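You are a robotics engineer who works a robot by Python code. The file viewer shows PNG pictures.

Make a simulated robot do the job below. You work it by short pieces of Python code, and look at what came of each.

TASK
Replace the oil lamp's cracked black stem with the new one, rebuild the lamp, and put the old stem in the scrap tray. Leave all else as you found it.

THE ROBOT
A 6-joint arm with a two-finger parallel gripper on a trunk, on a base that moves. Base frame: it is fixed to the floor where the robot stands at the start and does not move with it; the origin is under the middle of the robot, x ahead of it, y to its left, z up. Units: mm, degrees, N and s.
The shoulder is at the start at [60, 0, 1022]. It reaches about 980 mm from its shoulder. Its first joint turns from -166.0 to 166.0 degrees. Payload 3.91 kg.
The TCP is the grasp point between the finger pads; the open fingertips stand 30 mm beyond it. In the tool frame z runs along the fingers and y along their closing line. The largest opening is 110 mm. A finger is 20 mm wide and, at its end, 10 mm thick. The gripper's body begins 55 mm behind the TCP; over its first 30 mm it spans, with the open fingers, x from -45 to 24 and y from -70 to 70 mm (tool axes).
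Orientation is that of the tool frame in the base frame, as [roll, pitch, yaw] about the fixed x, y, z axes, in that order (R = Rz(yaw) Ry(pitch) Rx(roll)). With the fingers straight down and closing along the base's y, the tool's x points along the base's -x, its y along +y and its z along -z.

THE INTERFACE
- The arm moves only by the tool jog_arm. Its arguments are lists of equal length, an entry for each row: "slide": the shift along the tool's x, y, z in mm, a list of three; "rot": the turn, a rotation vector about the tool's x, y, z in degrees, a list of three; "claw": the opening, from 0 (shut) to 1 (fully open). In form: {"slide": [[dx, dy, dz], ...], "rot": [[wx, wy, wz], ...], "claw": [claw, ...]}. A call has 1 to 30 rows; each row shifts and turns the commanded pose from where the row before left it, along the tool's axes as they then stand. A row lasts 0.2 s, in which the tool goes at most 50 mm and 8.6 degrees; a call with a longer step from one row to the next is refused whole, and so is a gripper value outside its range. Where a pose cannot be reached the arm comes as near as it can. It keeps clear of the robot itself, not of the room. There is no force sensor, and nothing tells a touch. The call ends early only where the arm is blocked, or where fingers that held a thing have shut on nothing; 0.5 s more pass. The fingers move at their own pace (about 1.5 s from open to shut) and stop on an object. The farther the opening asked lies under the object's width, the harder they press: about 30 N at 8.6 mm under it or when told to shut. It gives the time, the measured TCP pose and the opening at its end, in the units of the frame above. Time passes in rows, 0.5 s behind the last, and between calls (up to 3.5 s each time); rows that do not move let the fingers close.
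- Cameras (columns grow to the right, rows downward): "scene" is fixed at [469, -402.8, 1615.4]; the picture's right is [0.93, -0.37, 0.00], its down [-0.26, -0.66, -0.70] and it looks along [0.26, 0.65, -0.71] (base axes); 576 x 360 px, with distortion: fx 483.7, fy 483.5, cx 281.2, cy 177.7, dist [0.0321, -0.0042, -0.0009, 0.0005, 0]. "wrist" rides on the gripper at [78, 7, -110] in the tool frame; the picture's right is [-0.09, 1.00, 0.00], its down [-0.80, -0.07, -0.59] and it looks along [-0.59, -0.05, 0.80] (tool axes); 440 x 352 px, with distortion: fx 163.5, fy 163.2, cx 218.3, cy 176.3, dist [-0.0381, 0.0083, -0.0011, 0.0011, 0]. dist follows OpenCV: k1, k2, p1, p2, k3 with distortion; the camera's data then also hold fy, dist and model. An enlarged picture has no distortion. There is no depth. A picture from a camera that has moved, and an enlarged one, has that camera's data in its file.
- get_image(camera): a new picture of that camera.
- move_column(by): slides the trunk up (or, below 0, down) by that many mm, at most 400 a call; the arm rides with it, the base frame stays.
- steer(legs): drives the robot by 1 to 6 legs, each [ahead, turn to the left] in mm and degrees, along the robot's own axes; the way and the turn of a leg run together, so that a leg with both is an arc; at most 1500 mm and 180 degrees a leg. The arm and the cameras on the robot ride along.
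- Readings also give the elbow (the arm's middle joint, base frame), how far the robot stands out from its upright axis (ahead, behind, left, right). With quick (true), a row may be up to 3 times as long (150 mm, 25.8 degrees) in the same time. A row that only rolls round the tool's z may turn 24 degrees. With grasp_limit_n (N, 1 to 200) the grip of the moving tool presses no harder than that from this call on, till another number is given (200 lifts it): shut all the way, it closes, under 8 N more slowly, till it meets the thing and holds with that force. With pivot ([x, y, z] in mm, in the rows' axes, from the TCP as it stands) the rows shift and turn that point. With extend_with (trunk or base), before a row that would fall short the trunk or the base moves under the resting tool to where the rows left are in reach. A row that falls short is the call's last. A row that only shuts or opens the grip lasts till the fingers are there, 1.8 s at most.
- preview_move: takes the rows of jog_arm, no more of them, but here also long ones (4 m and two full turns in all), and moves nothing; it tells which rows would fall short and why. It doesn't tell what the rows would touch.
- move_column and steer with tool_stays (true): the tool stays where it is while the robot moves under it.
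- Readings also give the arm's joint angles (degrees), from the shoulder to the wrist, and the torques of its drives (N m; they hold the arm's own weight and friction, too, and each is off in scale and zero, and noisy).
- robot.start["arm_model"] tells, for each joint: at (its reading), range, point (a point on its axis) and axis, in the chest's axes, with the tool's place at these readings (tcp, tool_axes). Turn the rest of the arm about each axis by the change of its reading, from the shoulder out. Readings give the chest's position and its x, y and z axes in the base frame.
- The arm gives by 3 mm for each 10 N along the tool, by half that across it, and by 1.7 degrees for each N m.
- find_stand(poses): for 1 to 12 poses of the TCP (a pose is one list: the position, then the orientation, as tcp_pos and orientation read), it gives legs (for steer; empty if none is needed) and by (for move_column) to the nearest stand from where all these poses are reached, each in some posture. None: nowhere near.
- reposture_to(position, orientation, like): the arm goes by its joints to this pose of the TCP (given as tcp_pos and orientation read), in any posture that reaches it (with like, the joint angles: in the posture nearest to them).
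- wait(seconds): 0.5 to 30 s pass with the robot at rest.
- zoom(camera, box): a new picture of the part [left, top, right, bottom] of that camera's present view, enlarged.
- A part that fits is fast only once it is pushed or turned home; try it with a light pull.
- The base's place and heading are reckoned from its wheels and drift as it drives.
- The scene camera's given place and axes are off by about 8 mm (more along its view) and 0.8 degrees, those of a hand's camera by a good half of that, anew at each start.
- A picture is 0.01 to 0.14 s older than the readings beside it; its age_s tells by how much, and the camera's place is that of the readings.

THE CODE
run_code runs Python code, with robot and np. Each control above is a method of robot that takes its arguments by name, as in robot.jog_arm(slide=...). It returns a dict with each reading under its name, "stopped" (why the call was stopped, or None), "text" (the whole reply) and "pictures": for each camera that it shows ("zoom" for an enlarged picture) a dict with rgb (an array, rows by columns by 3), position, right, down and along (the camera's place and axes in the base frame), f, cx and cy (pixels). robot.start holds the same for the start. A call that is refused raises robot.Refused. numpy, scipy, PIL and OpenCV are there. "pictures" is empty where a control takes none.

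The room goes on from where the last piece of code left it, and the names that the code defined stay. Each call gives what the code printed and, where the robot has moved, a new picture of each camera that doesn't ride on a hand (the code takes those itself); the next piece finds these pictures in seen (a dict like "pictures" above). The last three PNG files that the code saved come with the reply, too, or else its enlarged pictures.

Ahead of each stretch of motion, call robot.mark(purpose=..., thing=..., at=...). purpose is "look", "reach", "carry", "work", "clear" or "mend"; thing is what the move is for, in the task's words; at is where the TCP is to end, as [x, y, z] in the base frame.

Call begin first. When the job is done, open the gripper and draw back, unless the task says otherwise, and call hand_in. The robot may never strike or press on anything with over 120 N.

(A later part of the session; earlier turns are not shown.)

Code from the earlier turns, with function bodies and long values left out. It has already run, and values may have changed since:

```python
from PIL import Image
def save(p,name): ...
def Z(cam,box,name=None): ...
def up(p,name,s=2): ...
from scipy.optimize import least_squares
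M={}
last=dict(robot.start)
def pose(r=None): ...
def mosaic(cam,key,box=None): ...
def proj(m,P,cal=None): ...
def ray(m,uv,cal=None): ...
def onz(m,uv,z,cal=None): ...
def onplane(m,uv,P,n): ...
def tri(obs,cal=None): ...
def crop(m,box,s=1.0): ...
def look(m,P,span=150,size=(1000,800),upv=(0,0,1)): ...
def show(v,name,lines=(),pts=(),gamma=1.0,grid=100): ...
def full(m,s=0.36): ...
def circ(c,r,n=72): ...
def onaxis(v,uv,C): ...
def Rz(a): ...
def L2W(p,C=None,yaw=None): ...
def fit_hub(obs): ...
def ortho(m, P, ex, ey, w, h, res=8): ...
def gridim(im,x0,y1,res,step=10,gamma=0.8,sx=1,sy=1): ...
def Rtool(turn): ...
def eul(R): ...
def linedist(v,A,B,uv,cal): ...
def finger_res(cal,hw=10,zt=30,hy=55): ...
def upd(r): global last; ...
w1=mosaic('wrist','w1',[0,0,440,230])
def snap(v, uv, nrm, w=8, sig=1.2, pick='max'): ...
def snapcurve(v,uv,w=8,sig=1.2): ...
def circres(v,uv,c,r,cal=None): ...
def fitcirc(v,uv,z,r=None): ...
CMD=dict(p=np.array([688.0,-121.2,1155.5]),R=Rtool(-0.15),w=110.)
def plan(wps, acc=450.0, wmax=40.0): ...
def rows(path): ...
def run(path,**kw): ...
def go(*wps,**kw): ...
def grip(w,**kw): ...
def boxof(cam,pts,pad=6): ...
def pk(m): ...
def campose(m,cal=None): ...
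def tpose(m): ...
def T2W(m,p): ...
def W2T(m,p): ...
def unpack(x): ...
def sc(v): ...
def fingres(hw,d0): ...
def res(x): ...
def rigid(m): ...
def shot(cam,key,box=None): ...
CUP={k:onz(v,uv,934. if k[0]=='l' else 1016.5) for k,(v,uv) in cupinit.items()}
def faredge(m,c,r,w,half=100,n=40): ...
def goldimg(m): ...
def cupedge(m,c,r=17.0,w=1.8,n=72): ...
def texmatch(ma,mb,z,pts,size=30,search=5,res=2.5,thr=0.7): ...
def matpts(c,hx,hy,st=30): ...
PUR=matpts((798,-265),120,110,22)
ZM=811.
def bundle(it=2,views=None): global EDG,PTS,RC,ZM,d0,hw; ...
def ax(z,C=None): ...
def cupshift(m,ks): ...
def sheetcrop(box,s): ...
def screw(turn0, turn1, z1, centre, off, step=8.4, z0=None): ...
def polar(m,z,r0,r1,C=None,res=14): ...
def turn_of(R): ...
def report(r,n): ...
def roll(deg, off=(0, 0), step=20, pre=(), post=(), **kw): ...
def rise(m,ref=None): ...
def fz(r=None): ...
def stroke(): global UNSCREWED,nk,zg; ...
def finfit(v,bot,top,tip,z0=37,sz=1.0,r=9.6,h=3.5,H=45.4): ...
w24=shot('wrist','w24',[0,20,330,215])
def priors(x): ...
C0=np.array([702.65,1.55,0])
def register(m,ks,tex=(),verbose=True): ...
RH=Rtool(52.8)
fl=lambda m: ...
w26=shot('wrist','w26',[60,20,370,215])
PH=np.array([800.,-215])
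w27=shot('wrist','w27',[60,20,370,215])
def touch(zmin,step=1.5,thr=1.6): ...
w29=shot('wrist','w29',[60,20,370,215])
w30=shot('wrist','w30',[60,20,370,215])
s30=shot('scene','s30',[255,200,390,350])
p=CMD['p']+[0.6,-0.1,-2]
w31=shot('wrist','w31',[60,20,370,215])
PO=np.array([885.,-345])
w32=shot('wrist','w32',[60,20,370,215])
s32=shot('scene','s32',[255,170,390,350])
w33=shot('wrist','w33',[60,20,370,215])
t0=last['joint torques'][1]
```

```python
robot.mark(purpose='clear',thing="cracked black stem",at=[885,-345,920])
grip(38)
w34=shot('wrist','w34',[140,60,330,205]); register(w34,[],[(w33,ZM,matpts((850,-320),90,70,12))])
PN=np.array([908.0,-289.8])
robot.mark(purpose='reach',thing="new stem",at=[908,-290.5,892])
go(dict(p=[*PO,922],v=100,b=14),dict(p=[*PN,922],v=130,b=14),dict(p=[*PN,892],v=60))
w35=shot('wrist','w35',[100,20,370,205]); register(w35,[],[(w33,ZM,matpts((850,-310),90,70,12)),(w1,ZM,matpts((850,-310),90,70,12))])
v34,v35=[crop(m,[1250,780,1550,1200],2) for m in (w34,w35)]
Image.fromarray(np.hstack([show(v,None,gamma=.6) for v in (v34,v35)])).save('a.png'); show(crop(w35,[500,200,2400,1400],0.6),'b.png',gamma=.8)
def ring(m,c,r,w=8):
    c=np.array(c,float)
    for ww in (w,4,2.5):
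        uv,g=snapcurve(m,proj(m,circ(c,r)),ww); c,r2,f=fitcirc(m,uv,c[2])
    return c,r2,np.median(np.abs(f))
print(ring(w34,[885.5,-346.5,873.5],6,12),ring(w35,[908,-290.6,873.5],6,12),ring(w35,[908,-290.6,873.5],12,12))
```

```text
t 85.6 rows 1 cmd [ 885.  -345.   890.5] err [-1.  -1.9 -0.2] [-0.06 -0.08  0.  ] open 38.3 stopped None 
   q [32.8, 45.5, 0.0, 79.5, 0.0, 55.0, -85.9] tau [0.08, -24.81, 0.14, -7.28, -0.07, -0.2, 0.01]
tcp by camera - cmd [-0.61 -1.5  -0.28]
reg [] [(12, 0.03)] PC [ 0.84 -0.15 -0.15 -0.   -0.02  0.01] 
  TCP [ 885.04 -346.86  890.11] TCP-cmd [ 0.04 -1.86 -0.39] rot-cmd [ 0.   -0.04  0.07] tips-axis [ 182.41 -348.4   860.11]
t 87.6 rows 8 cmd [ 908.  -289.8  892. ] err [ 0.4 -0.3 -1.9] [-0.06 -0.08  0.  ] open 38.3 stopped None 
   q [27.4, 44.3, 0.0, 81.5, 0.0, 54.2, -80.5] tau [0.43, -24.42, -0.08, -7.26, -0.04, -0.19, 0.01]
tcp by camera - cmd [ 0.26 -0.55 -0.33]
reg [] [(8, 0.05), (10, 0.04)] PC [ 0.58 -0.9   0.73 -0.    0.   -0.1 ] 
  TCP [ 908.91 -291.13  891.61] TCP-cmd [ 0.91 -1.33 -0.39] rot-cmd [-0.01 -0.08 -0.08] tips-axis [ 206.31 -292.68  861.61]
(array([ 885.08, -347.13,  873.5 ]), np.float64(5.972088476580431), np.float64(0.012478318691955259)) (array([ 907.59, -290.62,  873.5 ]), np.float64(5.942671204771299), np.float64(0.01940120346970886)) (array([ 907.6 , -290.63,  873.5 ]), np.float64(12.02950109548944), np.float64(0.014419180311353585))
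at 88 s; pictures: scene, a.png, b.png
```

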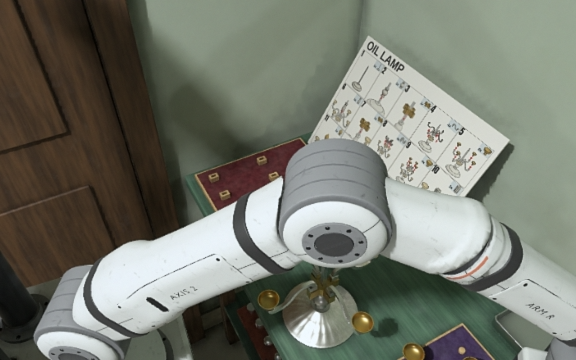

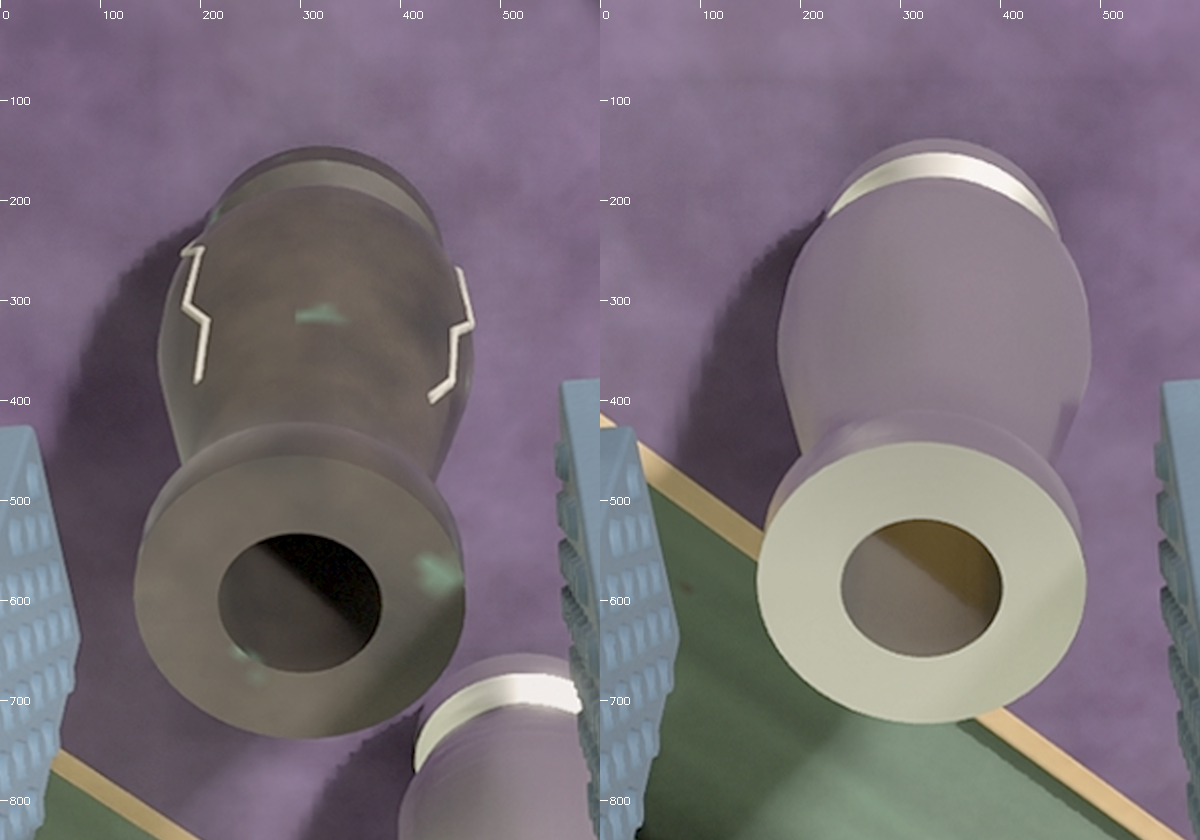

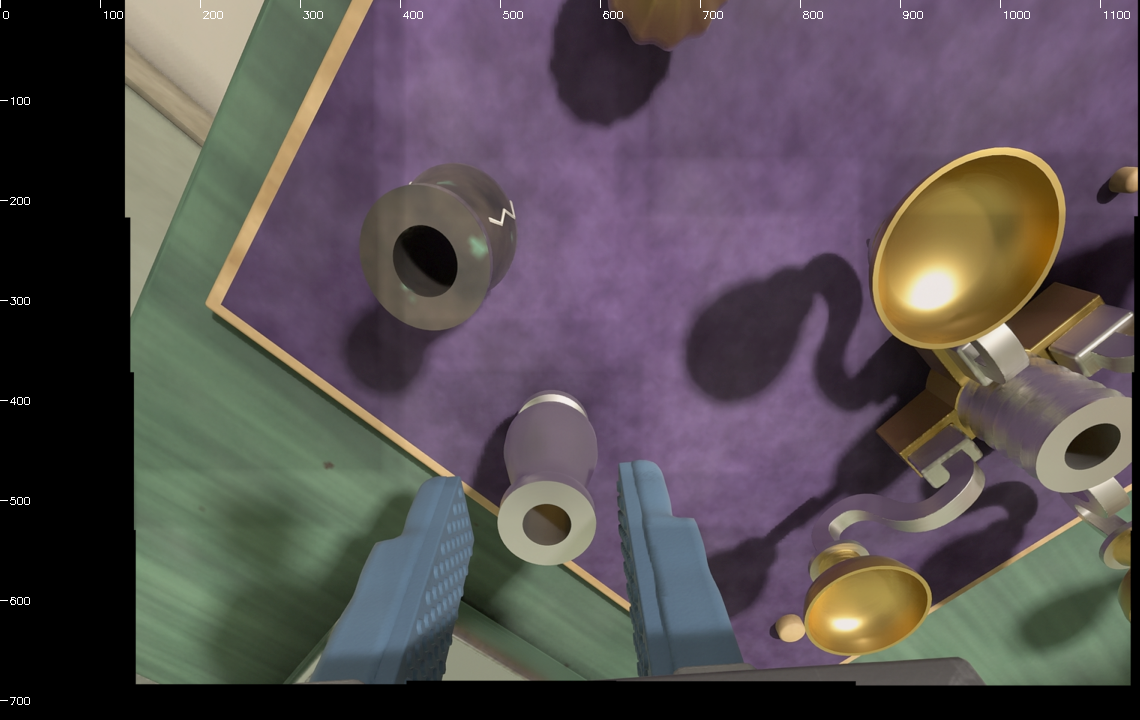

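```python
p=CMD['p']+[-1.3,0.5,1.0]
run([(p,RH,32),(p,RH,0)])
w36=shot('wrist','w36',[183,110,256,185])
assert 22<last['opening']<25.5
robot.mark(purpose='carry',thing="new stem",at=[702.7,1.6,978])
go(dict(p=p+[0,0,16],v=35),dict(p=[p[0],p[1],1122],v=220,b=110),dict(p=[703.2,1.7,1126],v=220,b=8),dict(p=[703.2,1.7,1113],v=50))
w37=shot('wrist','w37',[60,20,370,215]); register(w37,['l0','l1','l2','l3'],[(w24,ZM,PUR)])
s37=shot('scene','s37',[280,190,376,300])
Image.fromarray(np.hstack([show(crop(m,[1250,780,1550,1200],2),None,gamma=.7) for m in (w36,w37)])).save('a.png'); show(look(s37,ax(1040),120),'b.png',gamma=.7)
```

```text
t 88.7 rows 2 cmd [ 906.7 -289.3  893. ] err [ 0.2 -1.6 -1. ] [-0.06 -0.08  0.  ] open 23.4 stopped None 
   q [27.4, 44.1, 0.0, 81.7, 0.0, 54.2, -80.5] tau [0.29, -23.35, 0.04, -7.8, -0.1, -0.19, 0.01]
tcp by camera - cmd [ 0.19 -0.24 -0.55]
t 92.9 rows 19 cmd [ 703.2    1.7 1113. ] err [-0.2  0.3 -0.9] [-0.06 -0.08  0.  ] open 23.4 stopped None 
   q [-0.4, -6.1, 0.0, 118.5, 0.0, 67.5, -52.7] tau [-0.25, -7.79, 0.13, -8.9, -0.16, -0.04, 0.09]
tcp by camera - cmd [-0.44  0.93  0.17]
reg [('l0', 27, 0.09), ('l1', 7, 0.34), ('l2', 63, 0.11), ('l3', 37, 0.06)] [(2, 0.16)] PC [-0.03  0.3  -0.69 -0.08  0.01 -0.04] 
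  TCP [ 702.85    2.62 1111.94] TCP-cmd [-0.35  0.92 -1.06] rot-cmd [-0.14 -0.02 -0.04] tips-axis [   0.21    0.99 1081.94]
at 93 s; pictures: scene, a.png, b.png
```

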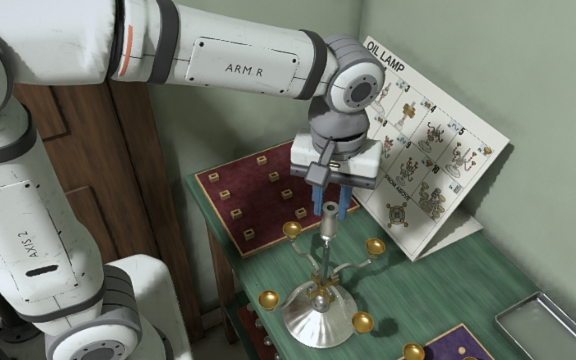

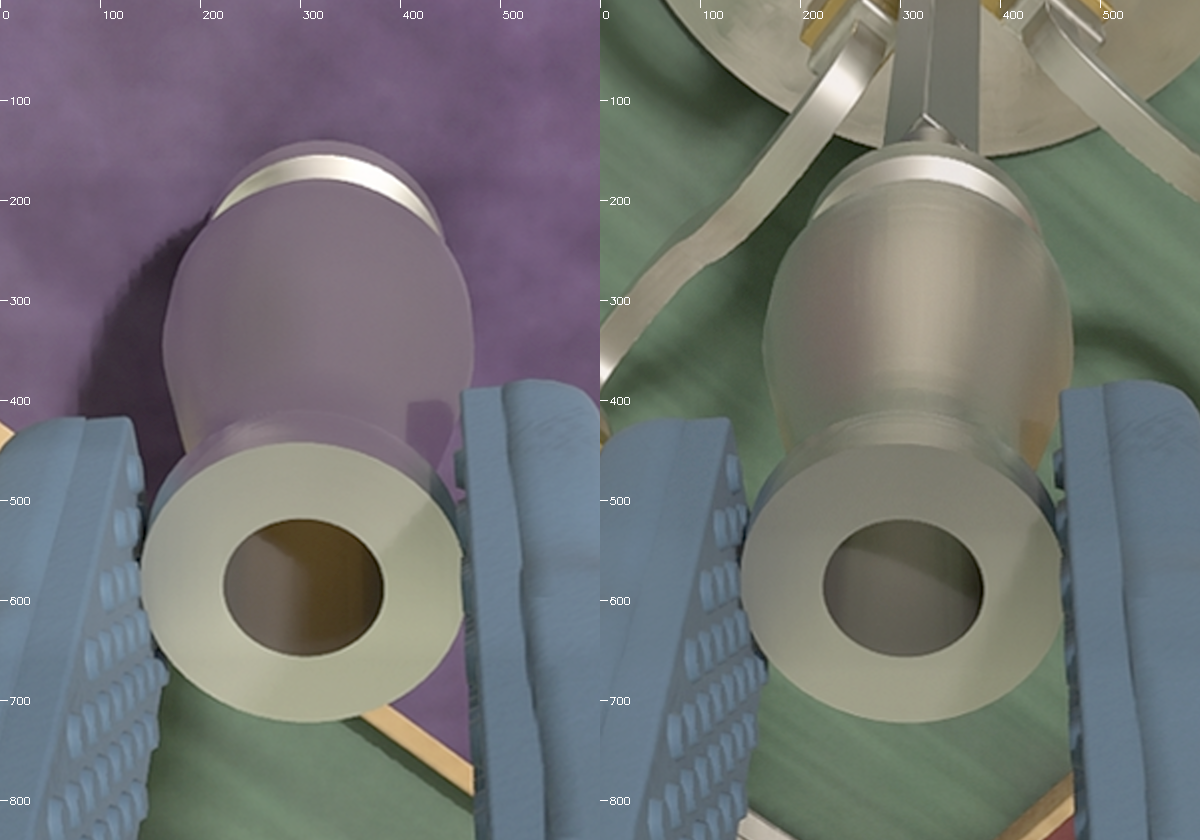

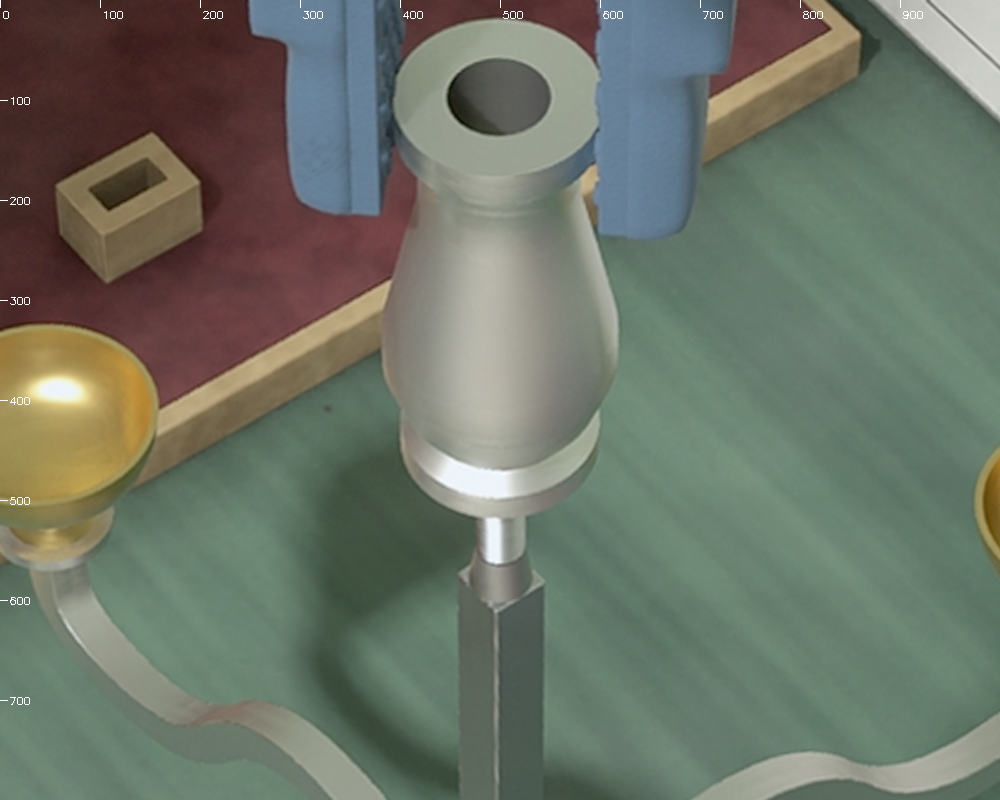

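```python
def stempose(m,ztop_tool=19.3,L=62.3,verbose=True):
    T,R=tpose(m); c=T2W(m,[0,0,ztop_tool])
    for i in range(2):
        c1,r1,_=ring(m,c,5.95,8); o,_r=campose(m)
        c2,r2,_=ring(m,c1,12.03*r1/5.95,4)
    k=12.03/r2; top=o+(c2-o)*k
    b=c2-[0,0,L]; t=np.radians(223+np.linspace(-55,55,41))
    for w in (5,2.5):
        uv,g=snapcurve(m,proj(m,b+12.03*np.stack([np.cos(t),np.sin(t),0*t],1)),w,0.9); b,_,f=fitcirc(m,uv,b[2],12.03)
    if verbose: print(m['key'],'r',round(r1,3),round(r2,3),'top-axis',c2-C0,'by size',top-C0,'tool',W2T(m,c2),'foot-axis',b-C0,'tool',W2T(m,b),np.median(np.abs(f)).round(3))
    return c2,b
out=[]
for m,zt in ((w31,19.5),(w32,19.5),(w35,18.1),(w37,19.0)):
    c,b=stempose(m,zt); out.append(show(crop(m,[1340,830,1480,920],5),None,[circ(b,12.03)],gamma=.7,grid=0))
Image.fromarray(np.vstack([np.hstack(out[:2]),np.hstack(out[2:])])).save('a.png')
def sq(z,h=4.0,C=None): return L2W([[h,h,z],[-h,h,z],[-h,-h,z],[h,-h,z],[h,h,z]],C)
Image.fromarray(np.hstack([show(look(m,ax(1008),22,(480,700)),None,[sq(1004.5),circ(ax(1010.5),3)],gamma=.7) for m in (s32,w27,w32)])).save('b.png')
```

```text
w31 r 6.028 12.143 top-axis [  0.78   0.41 958.5 ] by size [  0.25  -0.08 959.66] tool [-0.96 -0.25 19.5 ] foot-axis [-38.27 -22.98 896.2 ] tool [41.31 16.66 81.79] 1.868
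w32 r 5.981 12.065 top-axis [   0.71    1.56 1096.51] by size [   0.55    1.41 1096.87] tool [-0.96 -0.21 19.5 ] foot-axis [ -33.48  -29.93 1034.21] tool [44.87  8.16 81.73] 2.328
w35 r 5.939 12.027 top-axis [ 204.94 -292.18  873.51] by size [ 204.95 -292.17  873.48] tool [ 0.42  1.38 18.1 ] foot-axis [ 187.52 -307.74  811.21] tool [23.4   5.89 80.37] 2.16
w37 r 5.949 12.012 top-axis [   0.27    1.   1092.94] by size [   0.36    1.08 1092.76] tool [-0.03 -0.06 19.  ] foot-axis [ -36.48  -25.78 1030.64] tool [43.43 13.1  81.35] 1.768
at 93 s; pictures: a.png, b.png
```

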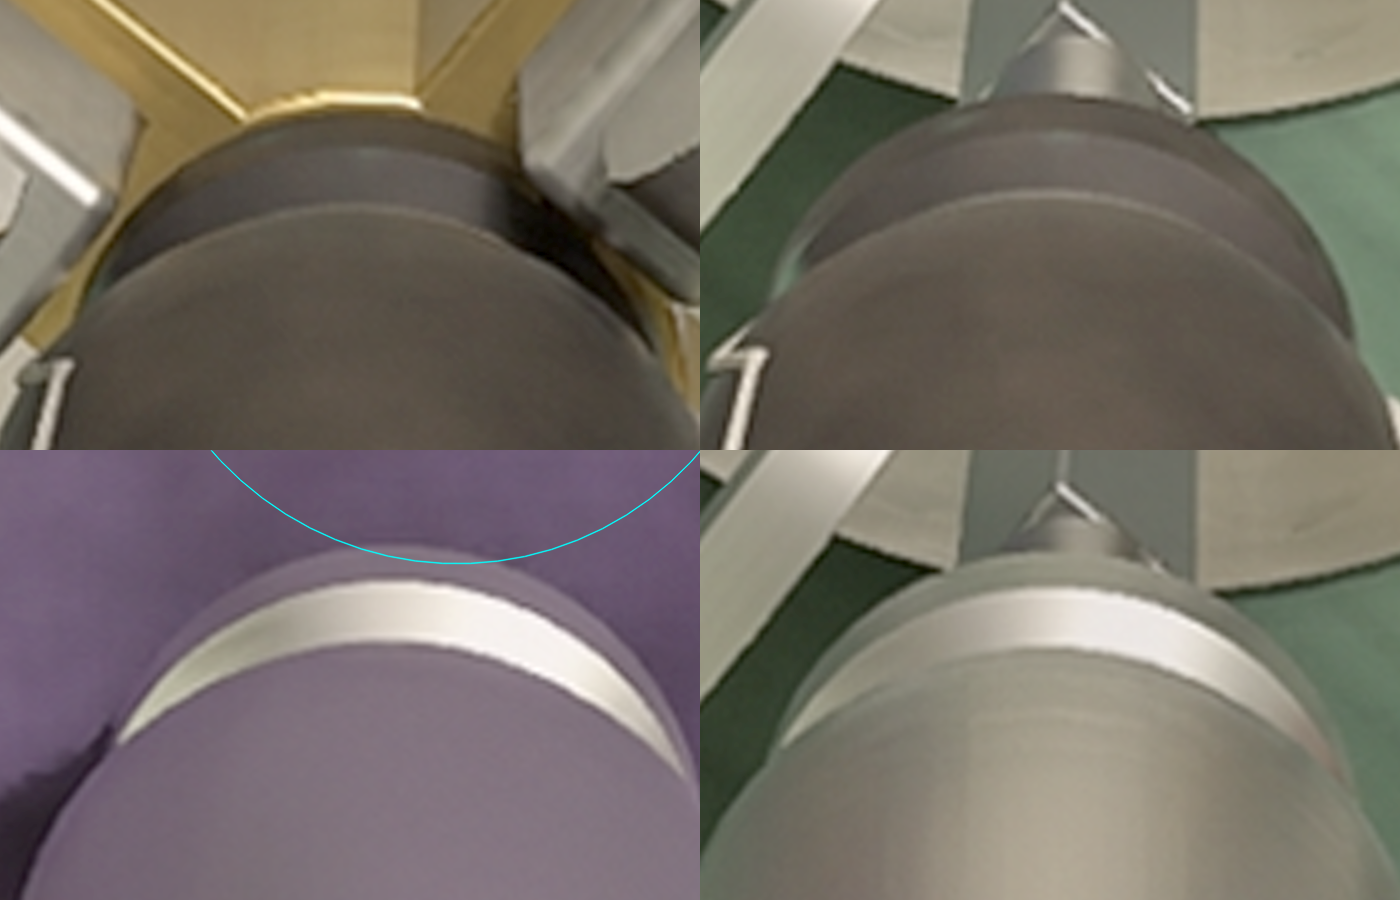

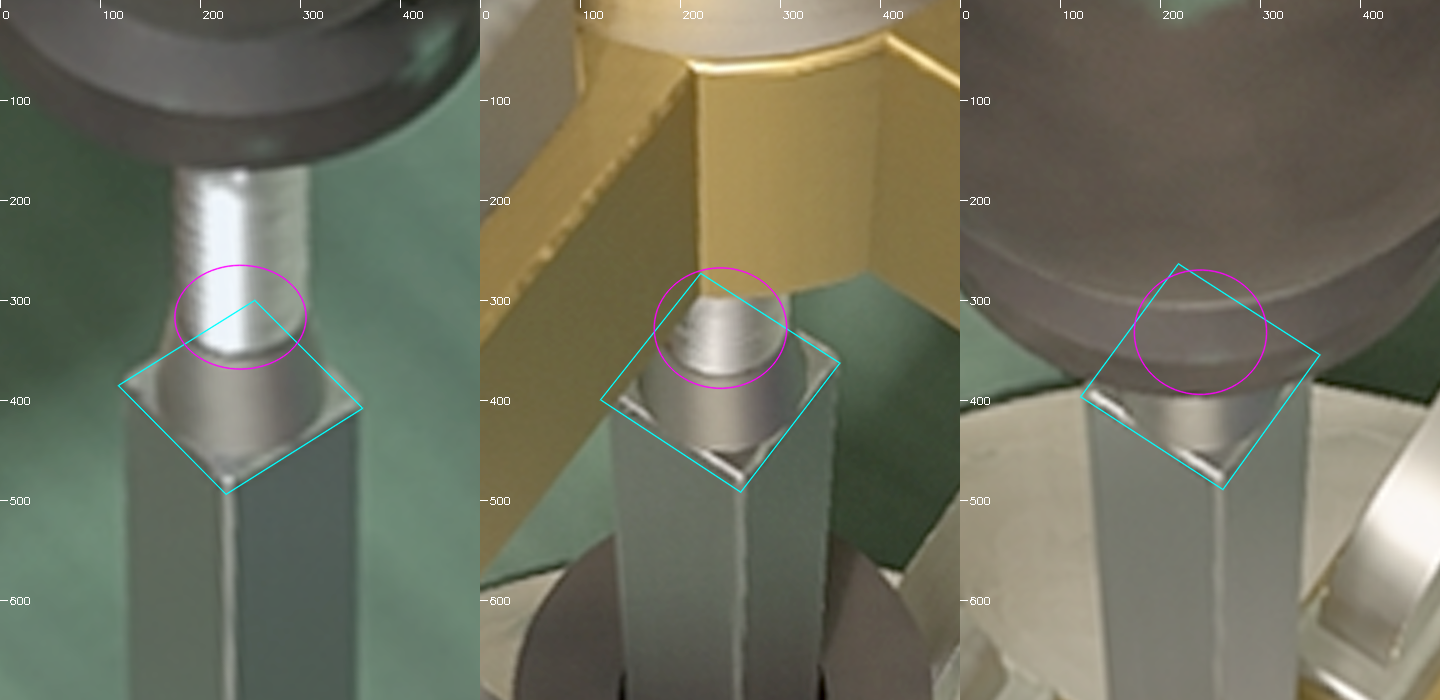

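```python
def fitcirc(v,uv,z,r=None,c=None):
    P=onz(v,np.asarray(uv,float),z)[:,:2]; c=P.mean(0) if c is None else np.asarray(c)[:2]
    if r is None:
        s=least_squares(lambda x:np.linalg.norm(P-c-x[:2],axis=1)-x[2],[0,0,np.linalg.norm(P-c,axis=1).mean()],loss='cauchy',f_scale=0.15); return np.array([*(c+s.x[:2]),z]),s.x[2],s.fun
    s=least_squares(lambda x:np.linalg.norm(P-c-x[:2],axis=1)-r,[0,0],loss='cauchy',f_scale=0.15); return np.array([*(c+s.x[:2]),z]),r,s.fun
def cupshift(m,ks):
    out={}
    for k in ks:
        uv=cupedge(m,CUP[k],w=2.5)
        if len(uv)>10: out[k]=(fitcirc(m,uv,CUP[k][2],RC,CUP[k])[0]-CUP[k])[:2]
    return out
def arcfit(m,b,r,half=50,ws=(4,2.5)):
    o,_=campose(m); b=np.array(b,float); t=np.arctan2(o[1]-b[1],o[0]-b[0])+np.radians(np.linspace(-half,half,41))
    for w in ws:
        uv,g=snapcurve(m,proj(m,b+r*np.stack([np.cos(t),np.sin(t),0*t],1)),w,0.9); b,_,f=fitcirc(m,uv,b[2],r,b)
    return b,np.median(np.abs(f)).round(3)
def stempose(m,ztop_tool=19.3,L=62.3,verbose=True):
    T,R=tpose(m); c=T2W(m,[0,0,ztop_tool])
    c1,r1,_=ring(m,c,5.95,8); o,_r=campose(m); c2,r2,_=ring(m,c1,12.03*r1/5.95,4)
    b,e=arcfit(m,T2W(m,[0,0,ztop_tool+L]),12.03)
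    if verbose: print(m['key'],'r',round(r1,3),round(r2,3),'top-axis',c2-C0,'tool',W2T(m,c2),'foot-axis',b-C0,'tool',W2T(m,b),e)
    return c2,b
out=[]
for m,zt in ((w31,19.1),(w32,19.1),(w35,18.1),(w37,19.2)):
    c,b=stempose(m,zt); out.append(show(crop(m,[1340,830,1480,920],5),None,[circ(b,12.03)],gamma=.7,grid=0))
Image.fromarray(np.vstack([np.hstack(out[:2]),np.hstack(out[2:])])).save('a.png')
bs,e=arcfit(s37,b,12.03,70); cs=ring(s37,c,5.95)[0]; print(bs-C0,e,cs-C0, tri([(s37,proj(s37,cs)),(w37,proj(w37,c))]),tri([(s37,proj(s37,bs)),(w37,proj(w37,b))]))
```

```text
w31 r 6.041 12.179 top-axis [  0.69   0.17 958.9 ] tool [-0.72 -0.33 19.1 ] foot-axis [  0.23   0.12 896.6 ] tool [-0.37 -0.05 81.4 ] 0.085
w32 r 5.964 12.026 top-axis [   0.52    1.4  1096.91] tool [-0.71 -0.16 19.1 ] foot-axis [   0.18    0.5  1034.61] tool [ 0.29 -0.23 81.4 ] 0.006
w35 r 5.939 12.027 top-axis [ 204.94 -292.18  873.51] tool [ 0.42  1.38 18.1 ] foot-axis [ 206.31 -292.15  811.21] tool [-0.38  0.38 80.4 ] 0.167
w37 r 5.957 12.03 top-axis [   0.37    1.09 1092.74] tool [-0.15 -0.08 19.2 ] foot-axis [   0.46    0.85 1030.44] tool [-0.12 -0.19 81.5 ] 0.014
[   0.72    1.38 1030.44] 0.008 [   0.6     1.38 1092.74] (array([ 702.82,    2.37, 1093.43]), array([0.1, 0.1])) (array([ 702.77,    2.02, 1031.76]), array([0.06, 0.06]))
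at 93 s; pictures: a.png
```

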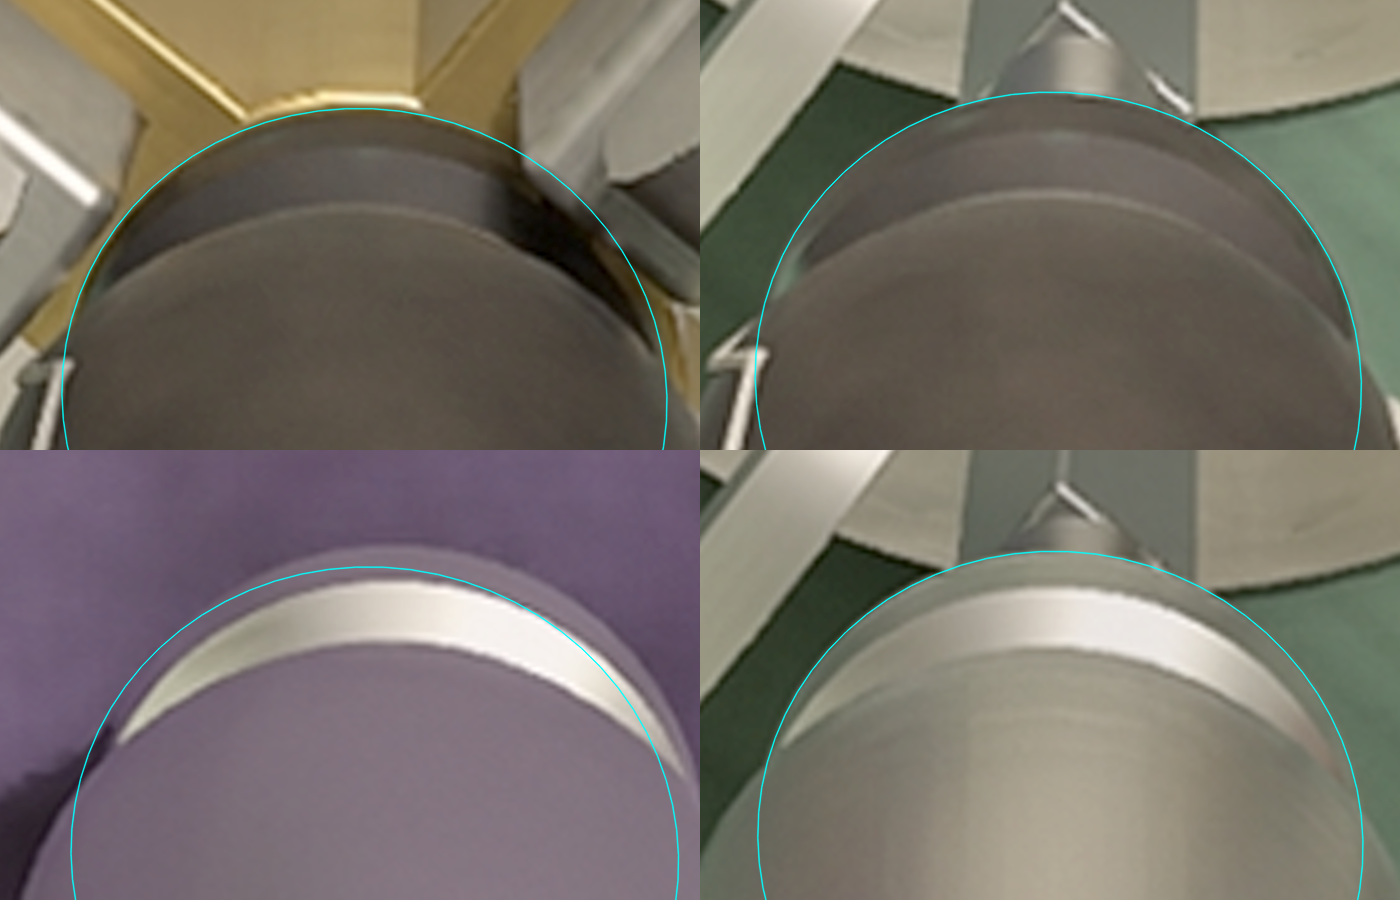

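```python
go(dict(p=CMD['p']+[-0.2,-0.7,-5],v=30),dict(p=CMD['p']+[-0.2,-0.7,-23.5],v=30))
def stemcheck(k):
    w=shot('wrist',f'w{k}',[90,20,340,205]); register(w,['l0','l2','l3']); c,b=stempose(w,19.2)
    s=shot('scene',f's{k}',[280,200,376,305]); bs,e=arcfit(s,b,12.03,70); cs=ring(s,c,5.95)[0]
    print('scene foot',bs-C0,e,'top',cs-C0,'tri',tri([(s,proj(s,cs)),(w,proj(w,c))])[0]-C0,tri([(s,proj(s,bs)),(w,proj(w,b))])[0]-C0,'pull',fz())
    Image.fromarray(np.hstack([show(crop(w,[1250,780,1550,1200],2),None,gamma=.7),show(look(s,b+[0,0,15],70,(600,840)),None,gamma=.7)])).save('a.png')
stemcheck(38)
```

```text
t 94.2 rows 5 cmd [ 703.     1.  1089.5] err [-0.2  0.7  0.3] [-0.06 -0.08  0.  ] open 23.4 stopped None 
   q [-0.2, -5.0, 0.0, 121.1, 0.0, 63.8, -52.8] tau [0.7, -8.18, 0.27, -8.27, -0.12, -0.19, -0.02]
tcp by camera - cmd [ 0.14  0.74 -0.09]
reg [('l0', 19, 0.04), ('l2', 69, 0.1), ('l3', 37, 0.06)] [] PC [ 0.51  0.5   0.21 -0.21 -0.   -0.03] 
  TCP [ 703.48    2.22 1089.82] TCP-cmd [0.48 1.22 0.32] rot-cmd [-0.26 -0.06 -0.04] tips-axis [   0.86    0.53 1059.82]
w38 r 5.955 12.04 top-axis [   1.      0.63 1070.62] tool [-0.13 -0.08 19.2 ] foot-axis [   1.15    0.26 1008.32] tool [-0.11 -0.2  81.5 ] 0.014
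scene foot [   1.41    0.54 1008.32] 0.006 top [   1.24    0.59 1070.62] tri [   1.26    0.78 1070.31] [   1.01    0.04 1009.09] pull 0.12361793611793614
at 94 s; pictures: scene, a.png
```

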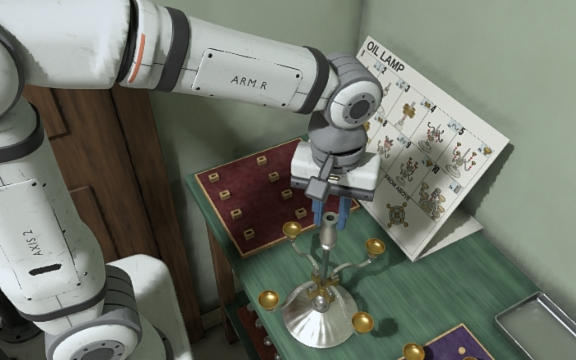

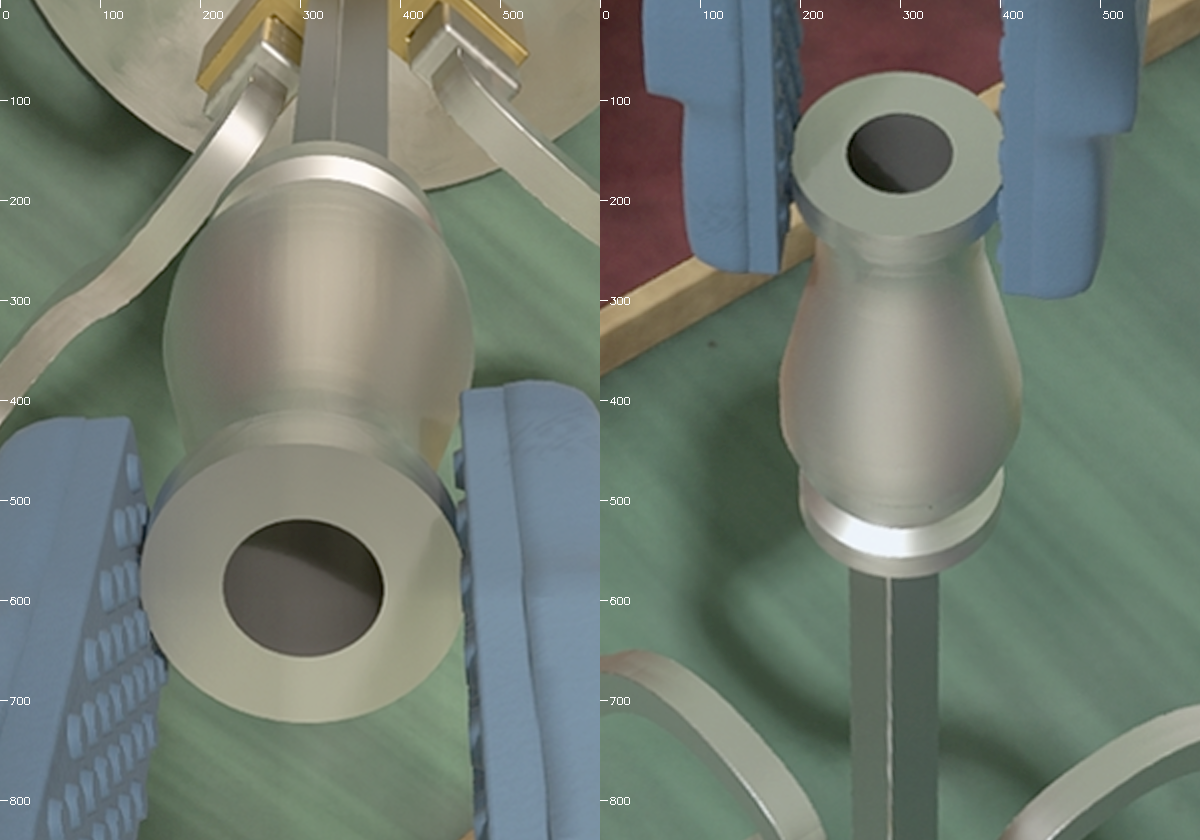

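```python
go(dict(p=CMD['p']+[-0.9,-0.1,-1],v=6),dict(p=CMD['p']+[-0.9,-0.1,-6.8],v=10))
stemcheck(39)
```

```text
t 95.5 rows 5 cmd [ 702.1    0.9 1082.7] err [-0.1 -0.4 -0.3] [-0.06 -0.08  0.  ] open 23.4 stopped None 
   q [-0.2, -4.8, 0.0, 122.1, 0.0, 62.7, -52.9] tau [-0.05, -8.22, 0.13, -8.48, -0.1, -0.23, 0.06]
tcp by camera - cmd [1.41 0.01 1.83]
reg [('l0', 18, 0.04), ('l2', 69, 0.1), ('l3', 36, 0.05)] [] PC [-0.6   0.86 -0.58 -0.15  0.02 -0.03] 
  TCP [ 702.15    1.56 1082.88] TCP-cmd [0.05 0.66 0.18] rot-cmd [-0.17 -0.02 -0.03] tips-axis [  -0.49   -0.07 1052.88]
w39 r 5.96 12.05 top-axis [  -0.35    0.01 1063.68] tool [-0.13 -0.08 19.2 ] foot-axis [  -0.2    -0.18 1001.38] tool [-0.2  -0.18 81.5 ] 0.005
scene foot [  -0.12    0.13 1001.38] 0.014 top [  -0.41    0.09 1063.68] tri [  -0.52   -0.13 1063.99] [  -0.45   -0.41 1002.21] pull 0.36962530712530955
at 96 s; pictures: scene, a.png
```

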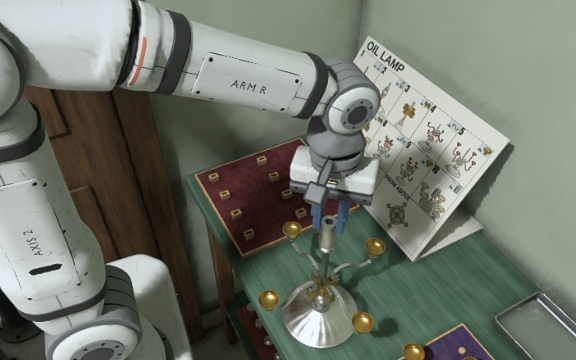

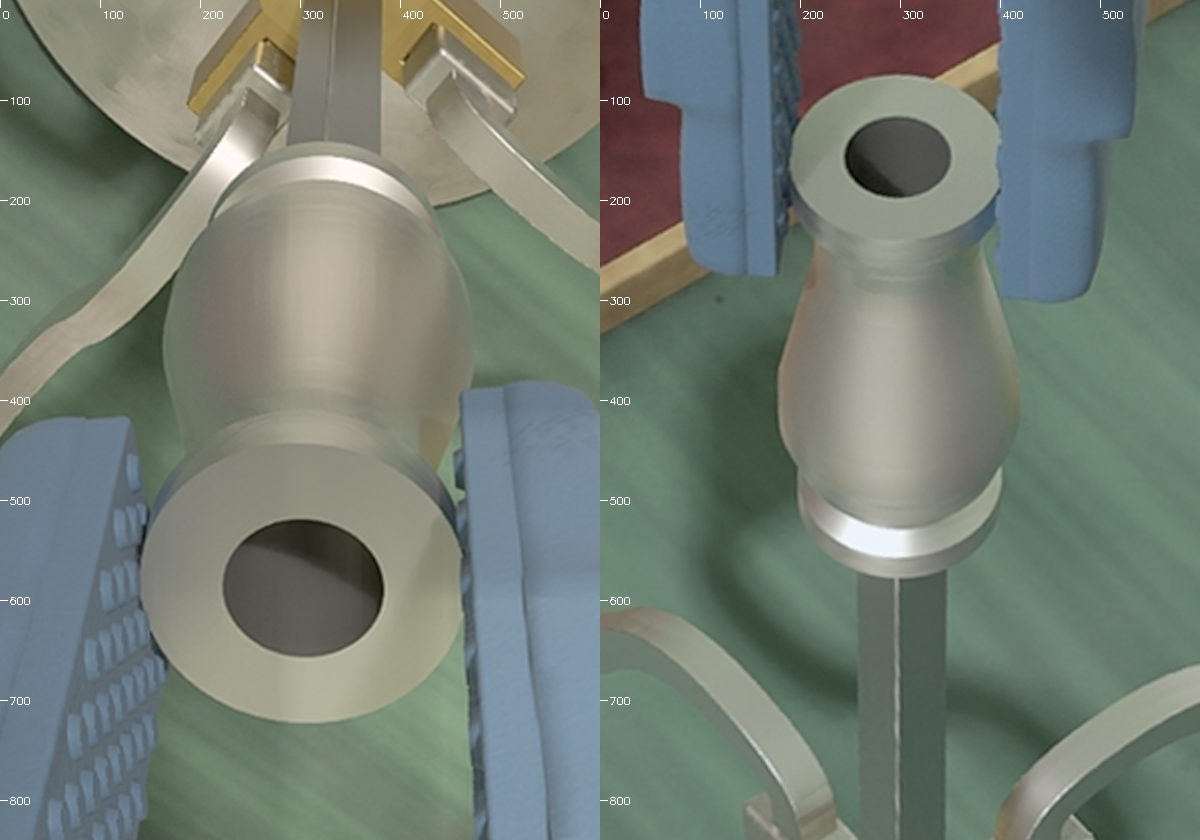

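```python
go(dict(p=[702.7,1.5,990],v=45),dict(p=[702.7,1.5,975],v=15))
stemcheck(40)
Image.fromarray(np.hstack([show(look(m,ax(930),70,(600,800)),None,gamma=.7) for m in (s30,M['s40'])])).save('b.png'); print(ring(s30,ax(958.7),12)[:2],ring(M['s40'],ax(958.7),12)[:2])
```

```text
t 99.0 rows 16 cmd [702.7   1.5 975. ] err [ 0.6 -0.6  3.6] [ 0.02 -0.14 -0.  ] open 23.4 stopped None 
   q [-0.2, 3.8, 0.0, 131.4, 0.1, 44.7, -53.0] tau [0.98, -5.59, -0.05, -3.69, -0.4, -0.31, 0.09]
tcp by camera - cmd [-0.21  0.98  3.66]
reg [('l0', 10, 0.22), ('l2', 31, 0.24), ('l3', 22, 0.3)] [] PC [0.08 0.31 0.31 0.   0.23 0.07] 
  TCP [702.97   2.   978.94] TCP-cmd [0.27 0.5  3.94] rot-cmd [0.07 0.13 0.08] tips-axis [  0.26   0.49 948.94]
w40 r 5.975 12.079 top-axis [  0.45   0.57 959.74] tool [-0.17 -0.08 19.2 ] foot-axis [  0.47   0.74 897.44] tool [-0.34 -0.15 81.5 ] 0.049
scene foot [  0.38   0.61 897.44] 0.128 top [  0.13   0.02 959.74] tri [  0.88   1.07 958.28] [  0.57   0.87 896.98] pull -10.028332309582309
(array([703.05,   2.05, 958.7 ]), np.float64(12.004691209566834)) (array([703.08,   2.11, 958.7 ]), np.float64(11.953450730472813))
at 99 s; pictures: scene, a.png, b.png
```

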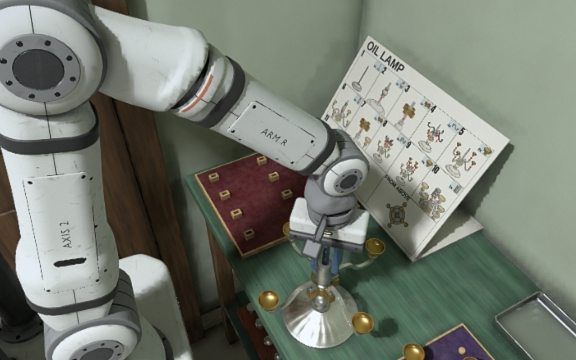

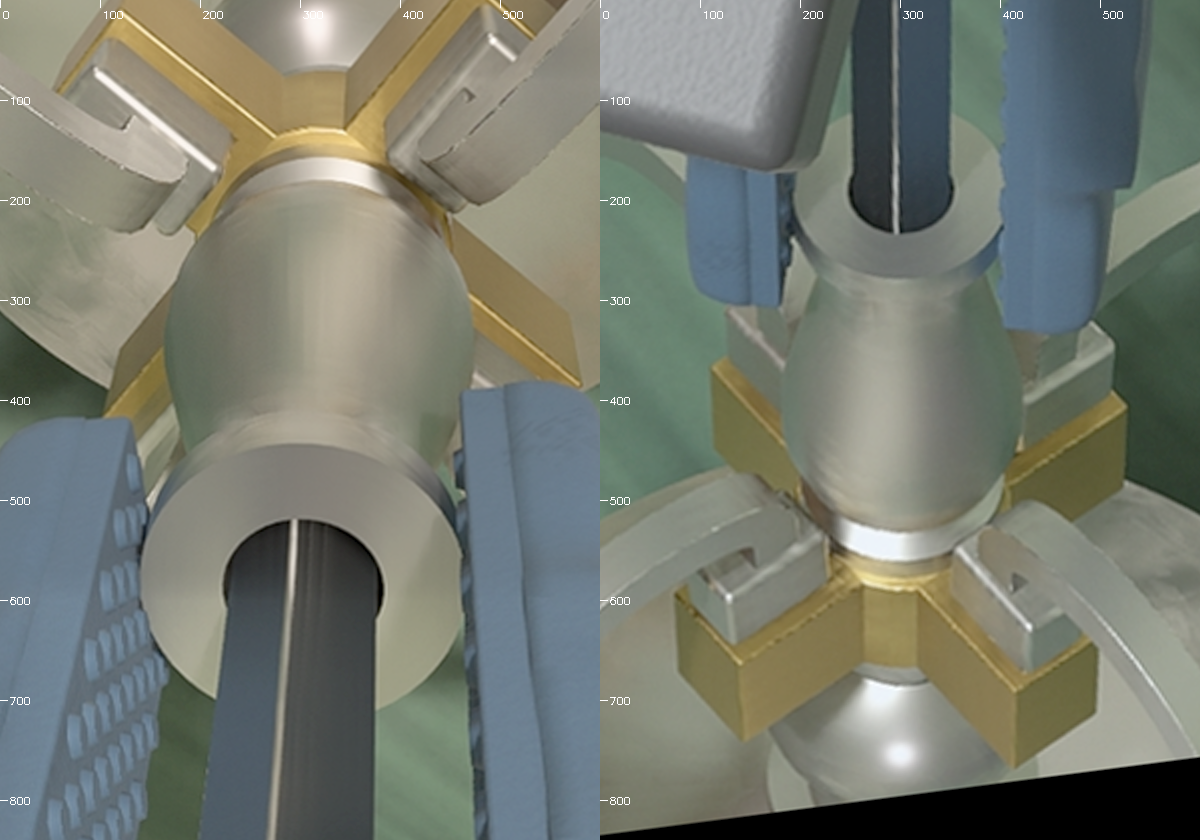

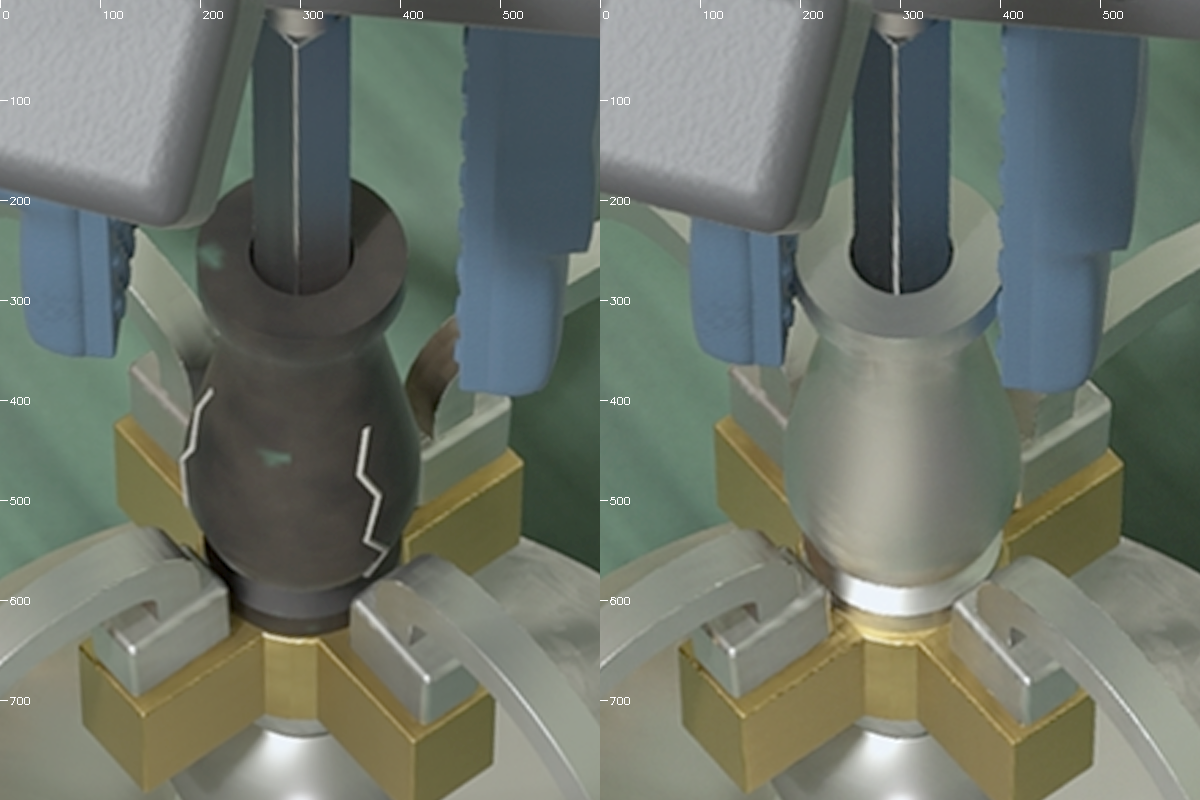

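```python
robot.mark(purpose='clear',thing="new stem",at=[702.7,1.5,1075])
run([(CMD['p']+[0,0,2.5],RH,30),(CMD['p']+[0,0,2.5],RH,38)])
robot.mark(purpose='reach',thing="oil lamp's upper hub with its arms and sleeve",at=[800,-215,843.5])
go(dict(p=[702.7,1.5,1085],w=44,v=130,b=22),dict(p=[*PH+[0,.5],1050],w=50,v=230,b=85),dict(p=[*PH+[0,.5],905],v=200),dict(p=[*PH+[0,.5],844.5],v=70))
w41=shot('wrist','w41',[60,20,370,215]); register(w41,[],[(w29,ZM,matpts((770,-250),70,70,10))])
show(crop(w41,[500,200,2400,1400],0.6),'a.png',gamma=.8)
ZS=ZM+(1013.55-958.9)
print(ring(w29,[799.6,-215.2,ZS],6,10)[:2],ring(w41,[799.6,-215.2,ZS],6,10)[:2],ring(w26,ax(1013.55),12.2,8)[:2],ring(w41,[799.6,-215.2,ZS],12.2,8)[:2])
```

```text
t 99.7 rows 2 cmd [702.7   1.5 977.5] err [-1.7 -0.8 -0.2] [ 0.1 -0.2 -0. ] open 38.6 stopped None 
   q [-0.1, 3.6, 0.0, 131.8, 0.1, 44.4, -53.1] tau [0.02, -9.88, -0.05, -6.46, -0.12, -0.06, 0.08]
t 104.2 rows 20 cmd [ 800.  -214.5  844.5] err [-0.4  0.4  0.2] [ 0.08 -0.06  0.1 ] open 50.4 stopped None 
   q [25.5, 34.1, 0.0, 111.2, 0.1, 34.6, -78.8] tau [0.35, -19.18, 0.08, -5.94, -0.06, -0.25, 0.01]
tcp by camera - cmd [-0.85 -0.41  0.1 ]
reg [] [(23, 0.03)] PC [-0.17 -0.61 -0.16 -0.    0.    0.18] 
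  TCP [ 799.21 -215.11  844.49] TCP-cmd [-0.79 -0.61 -0.01] rot-cmd [ 0.08 -0.13  0.28] tips-axis [  96.62 -216.62  814.49]
(array([ 799.03, -215.36,  866.09]), np.float64(5.905720964132244)) (array([ 799.02, -215.1 ,  866.09]), np.float64(5.929297687179229)) (array([ 702.79,    1.62, 1013.55]), np.float64(12.209053050808645)) (array([ 799.03, -215.1 ,  866.09]), np.float64(12.207093669518526))
at 104 s; pictures: scene, a.png
```

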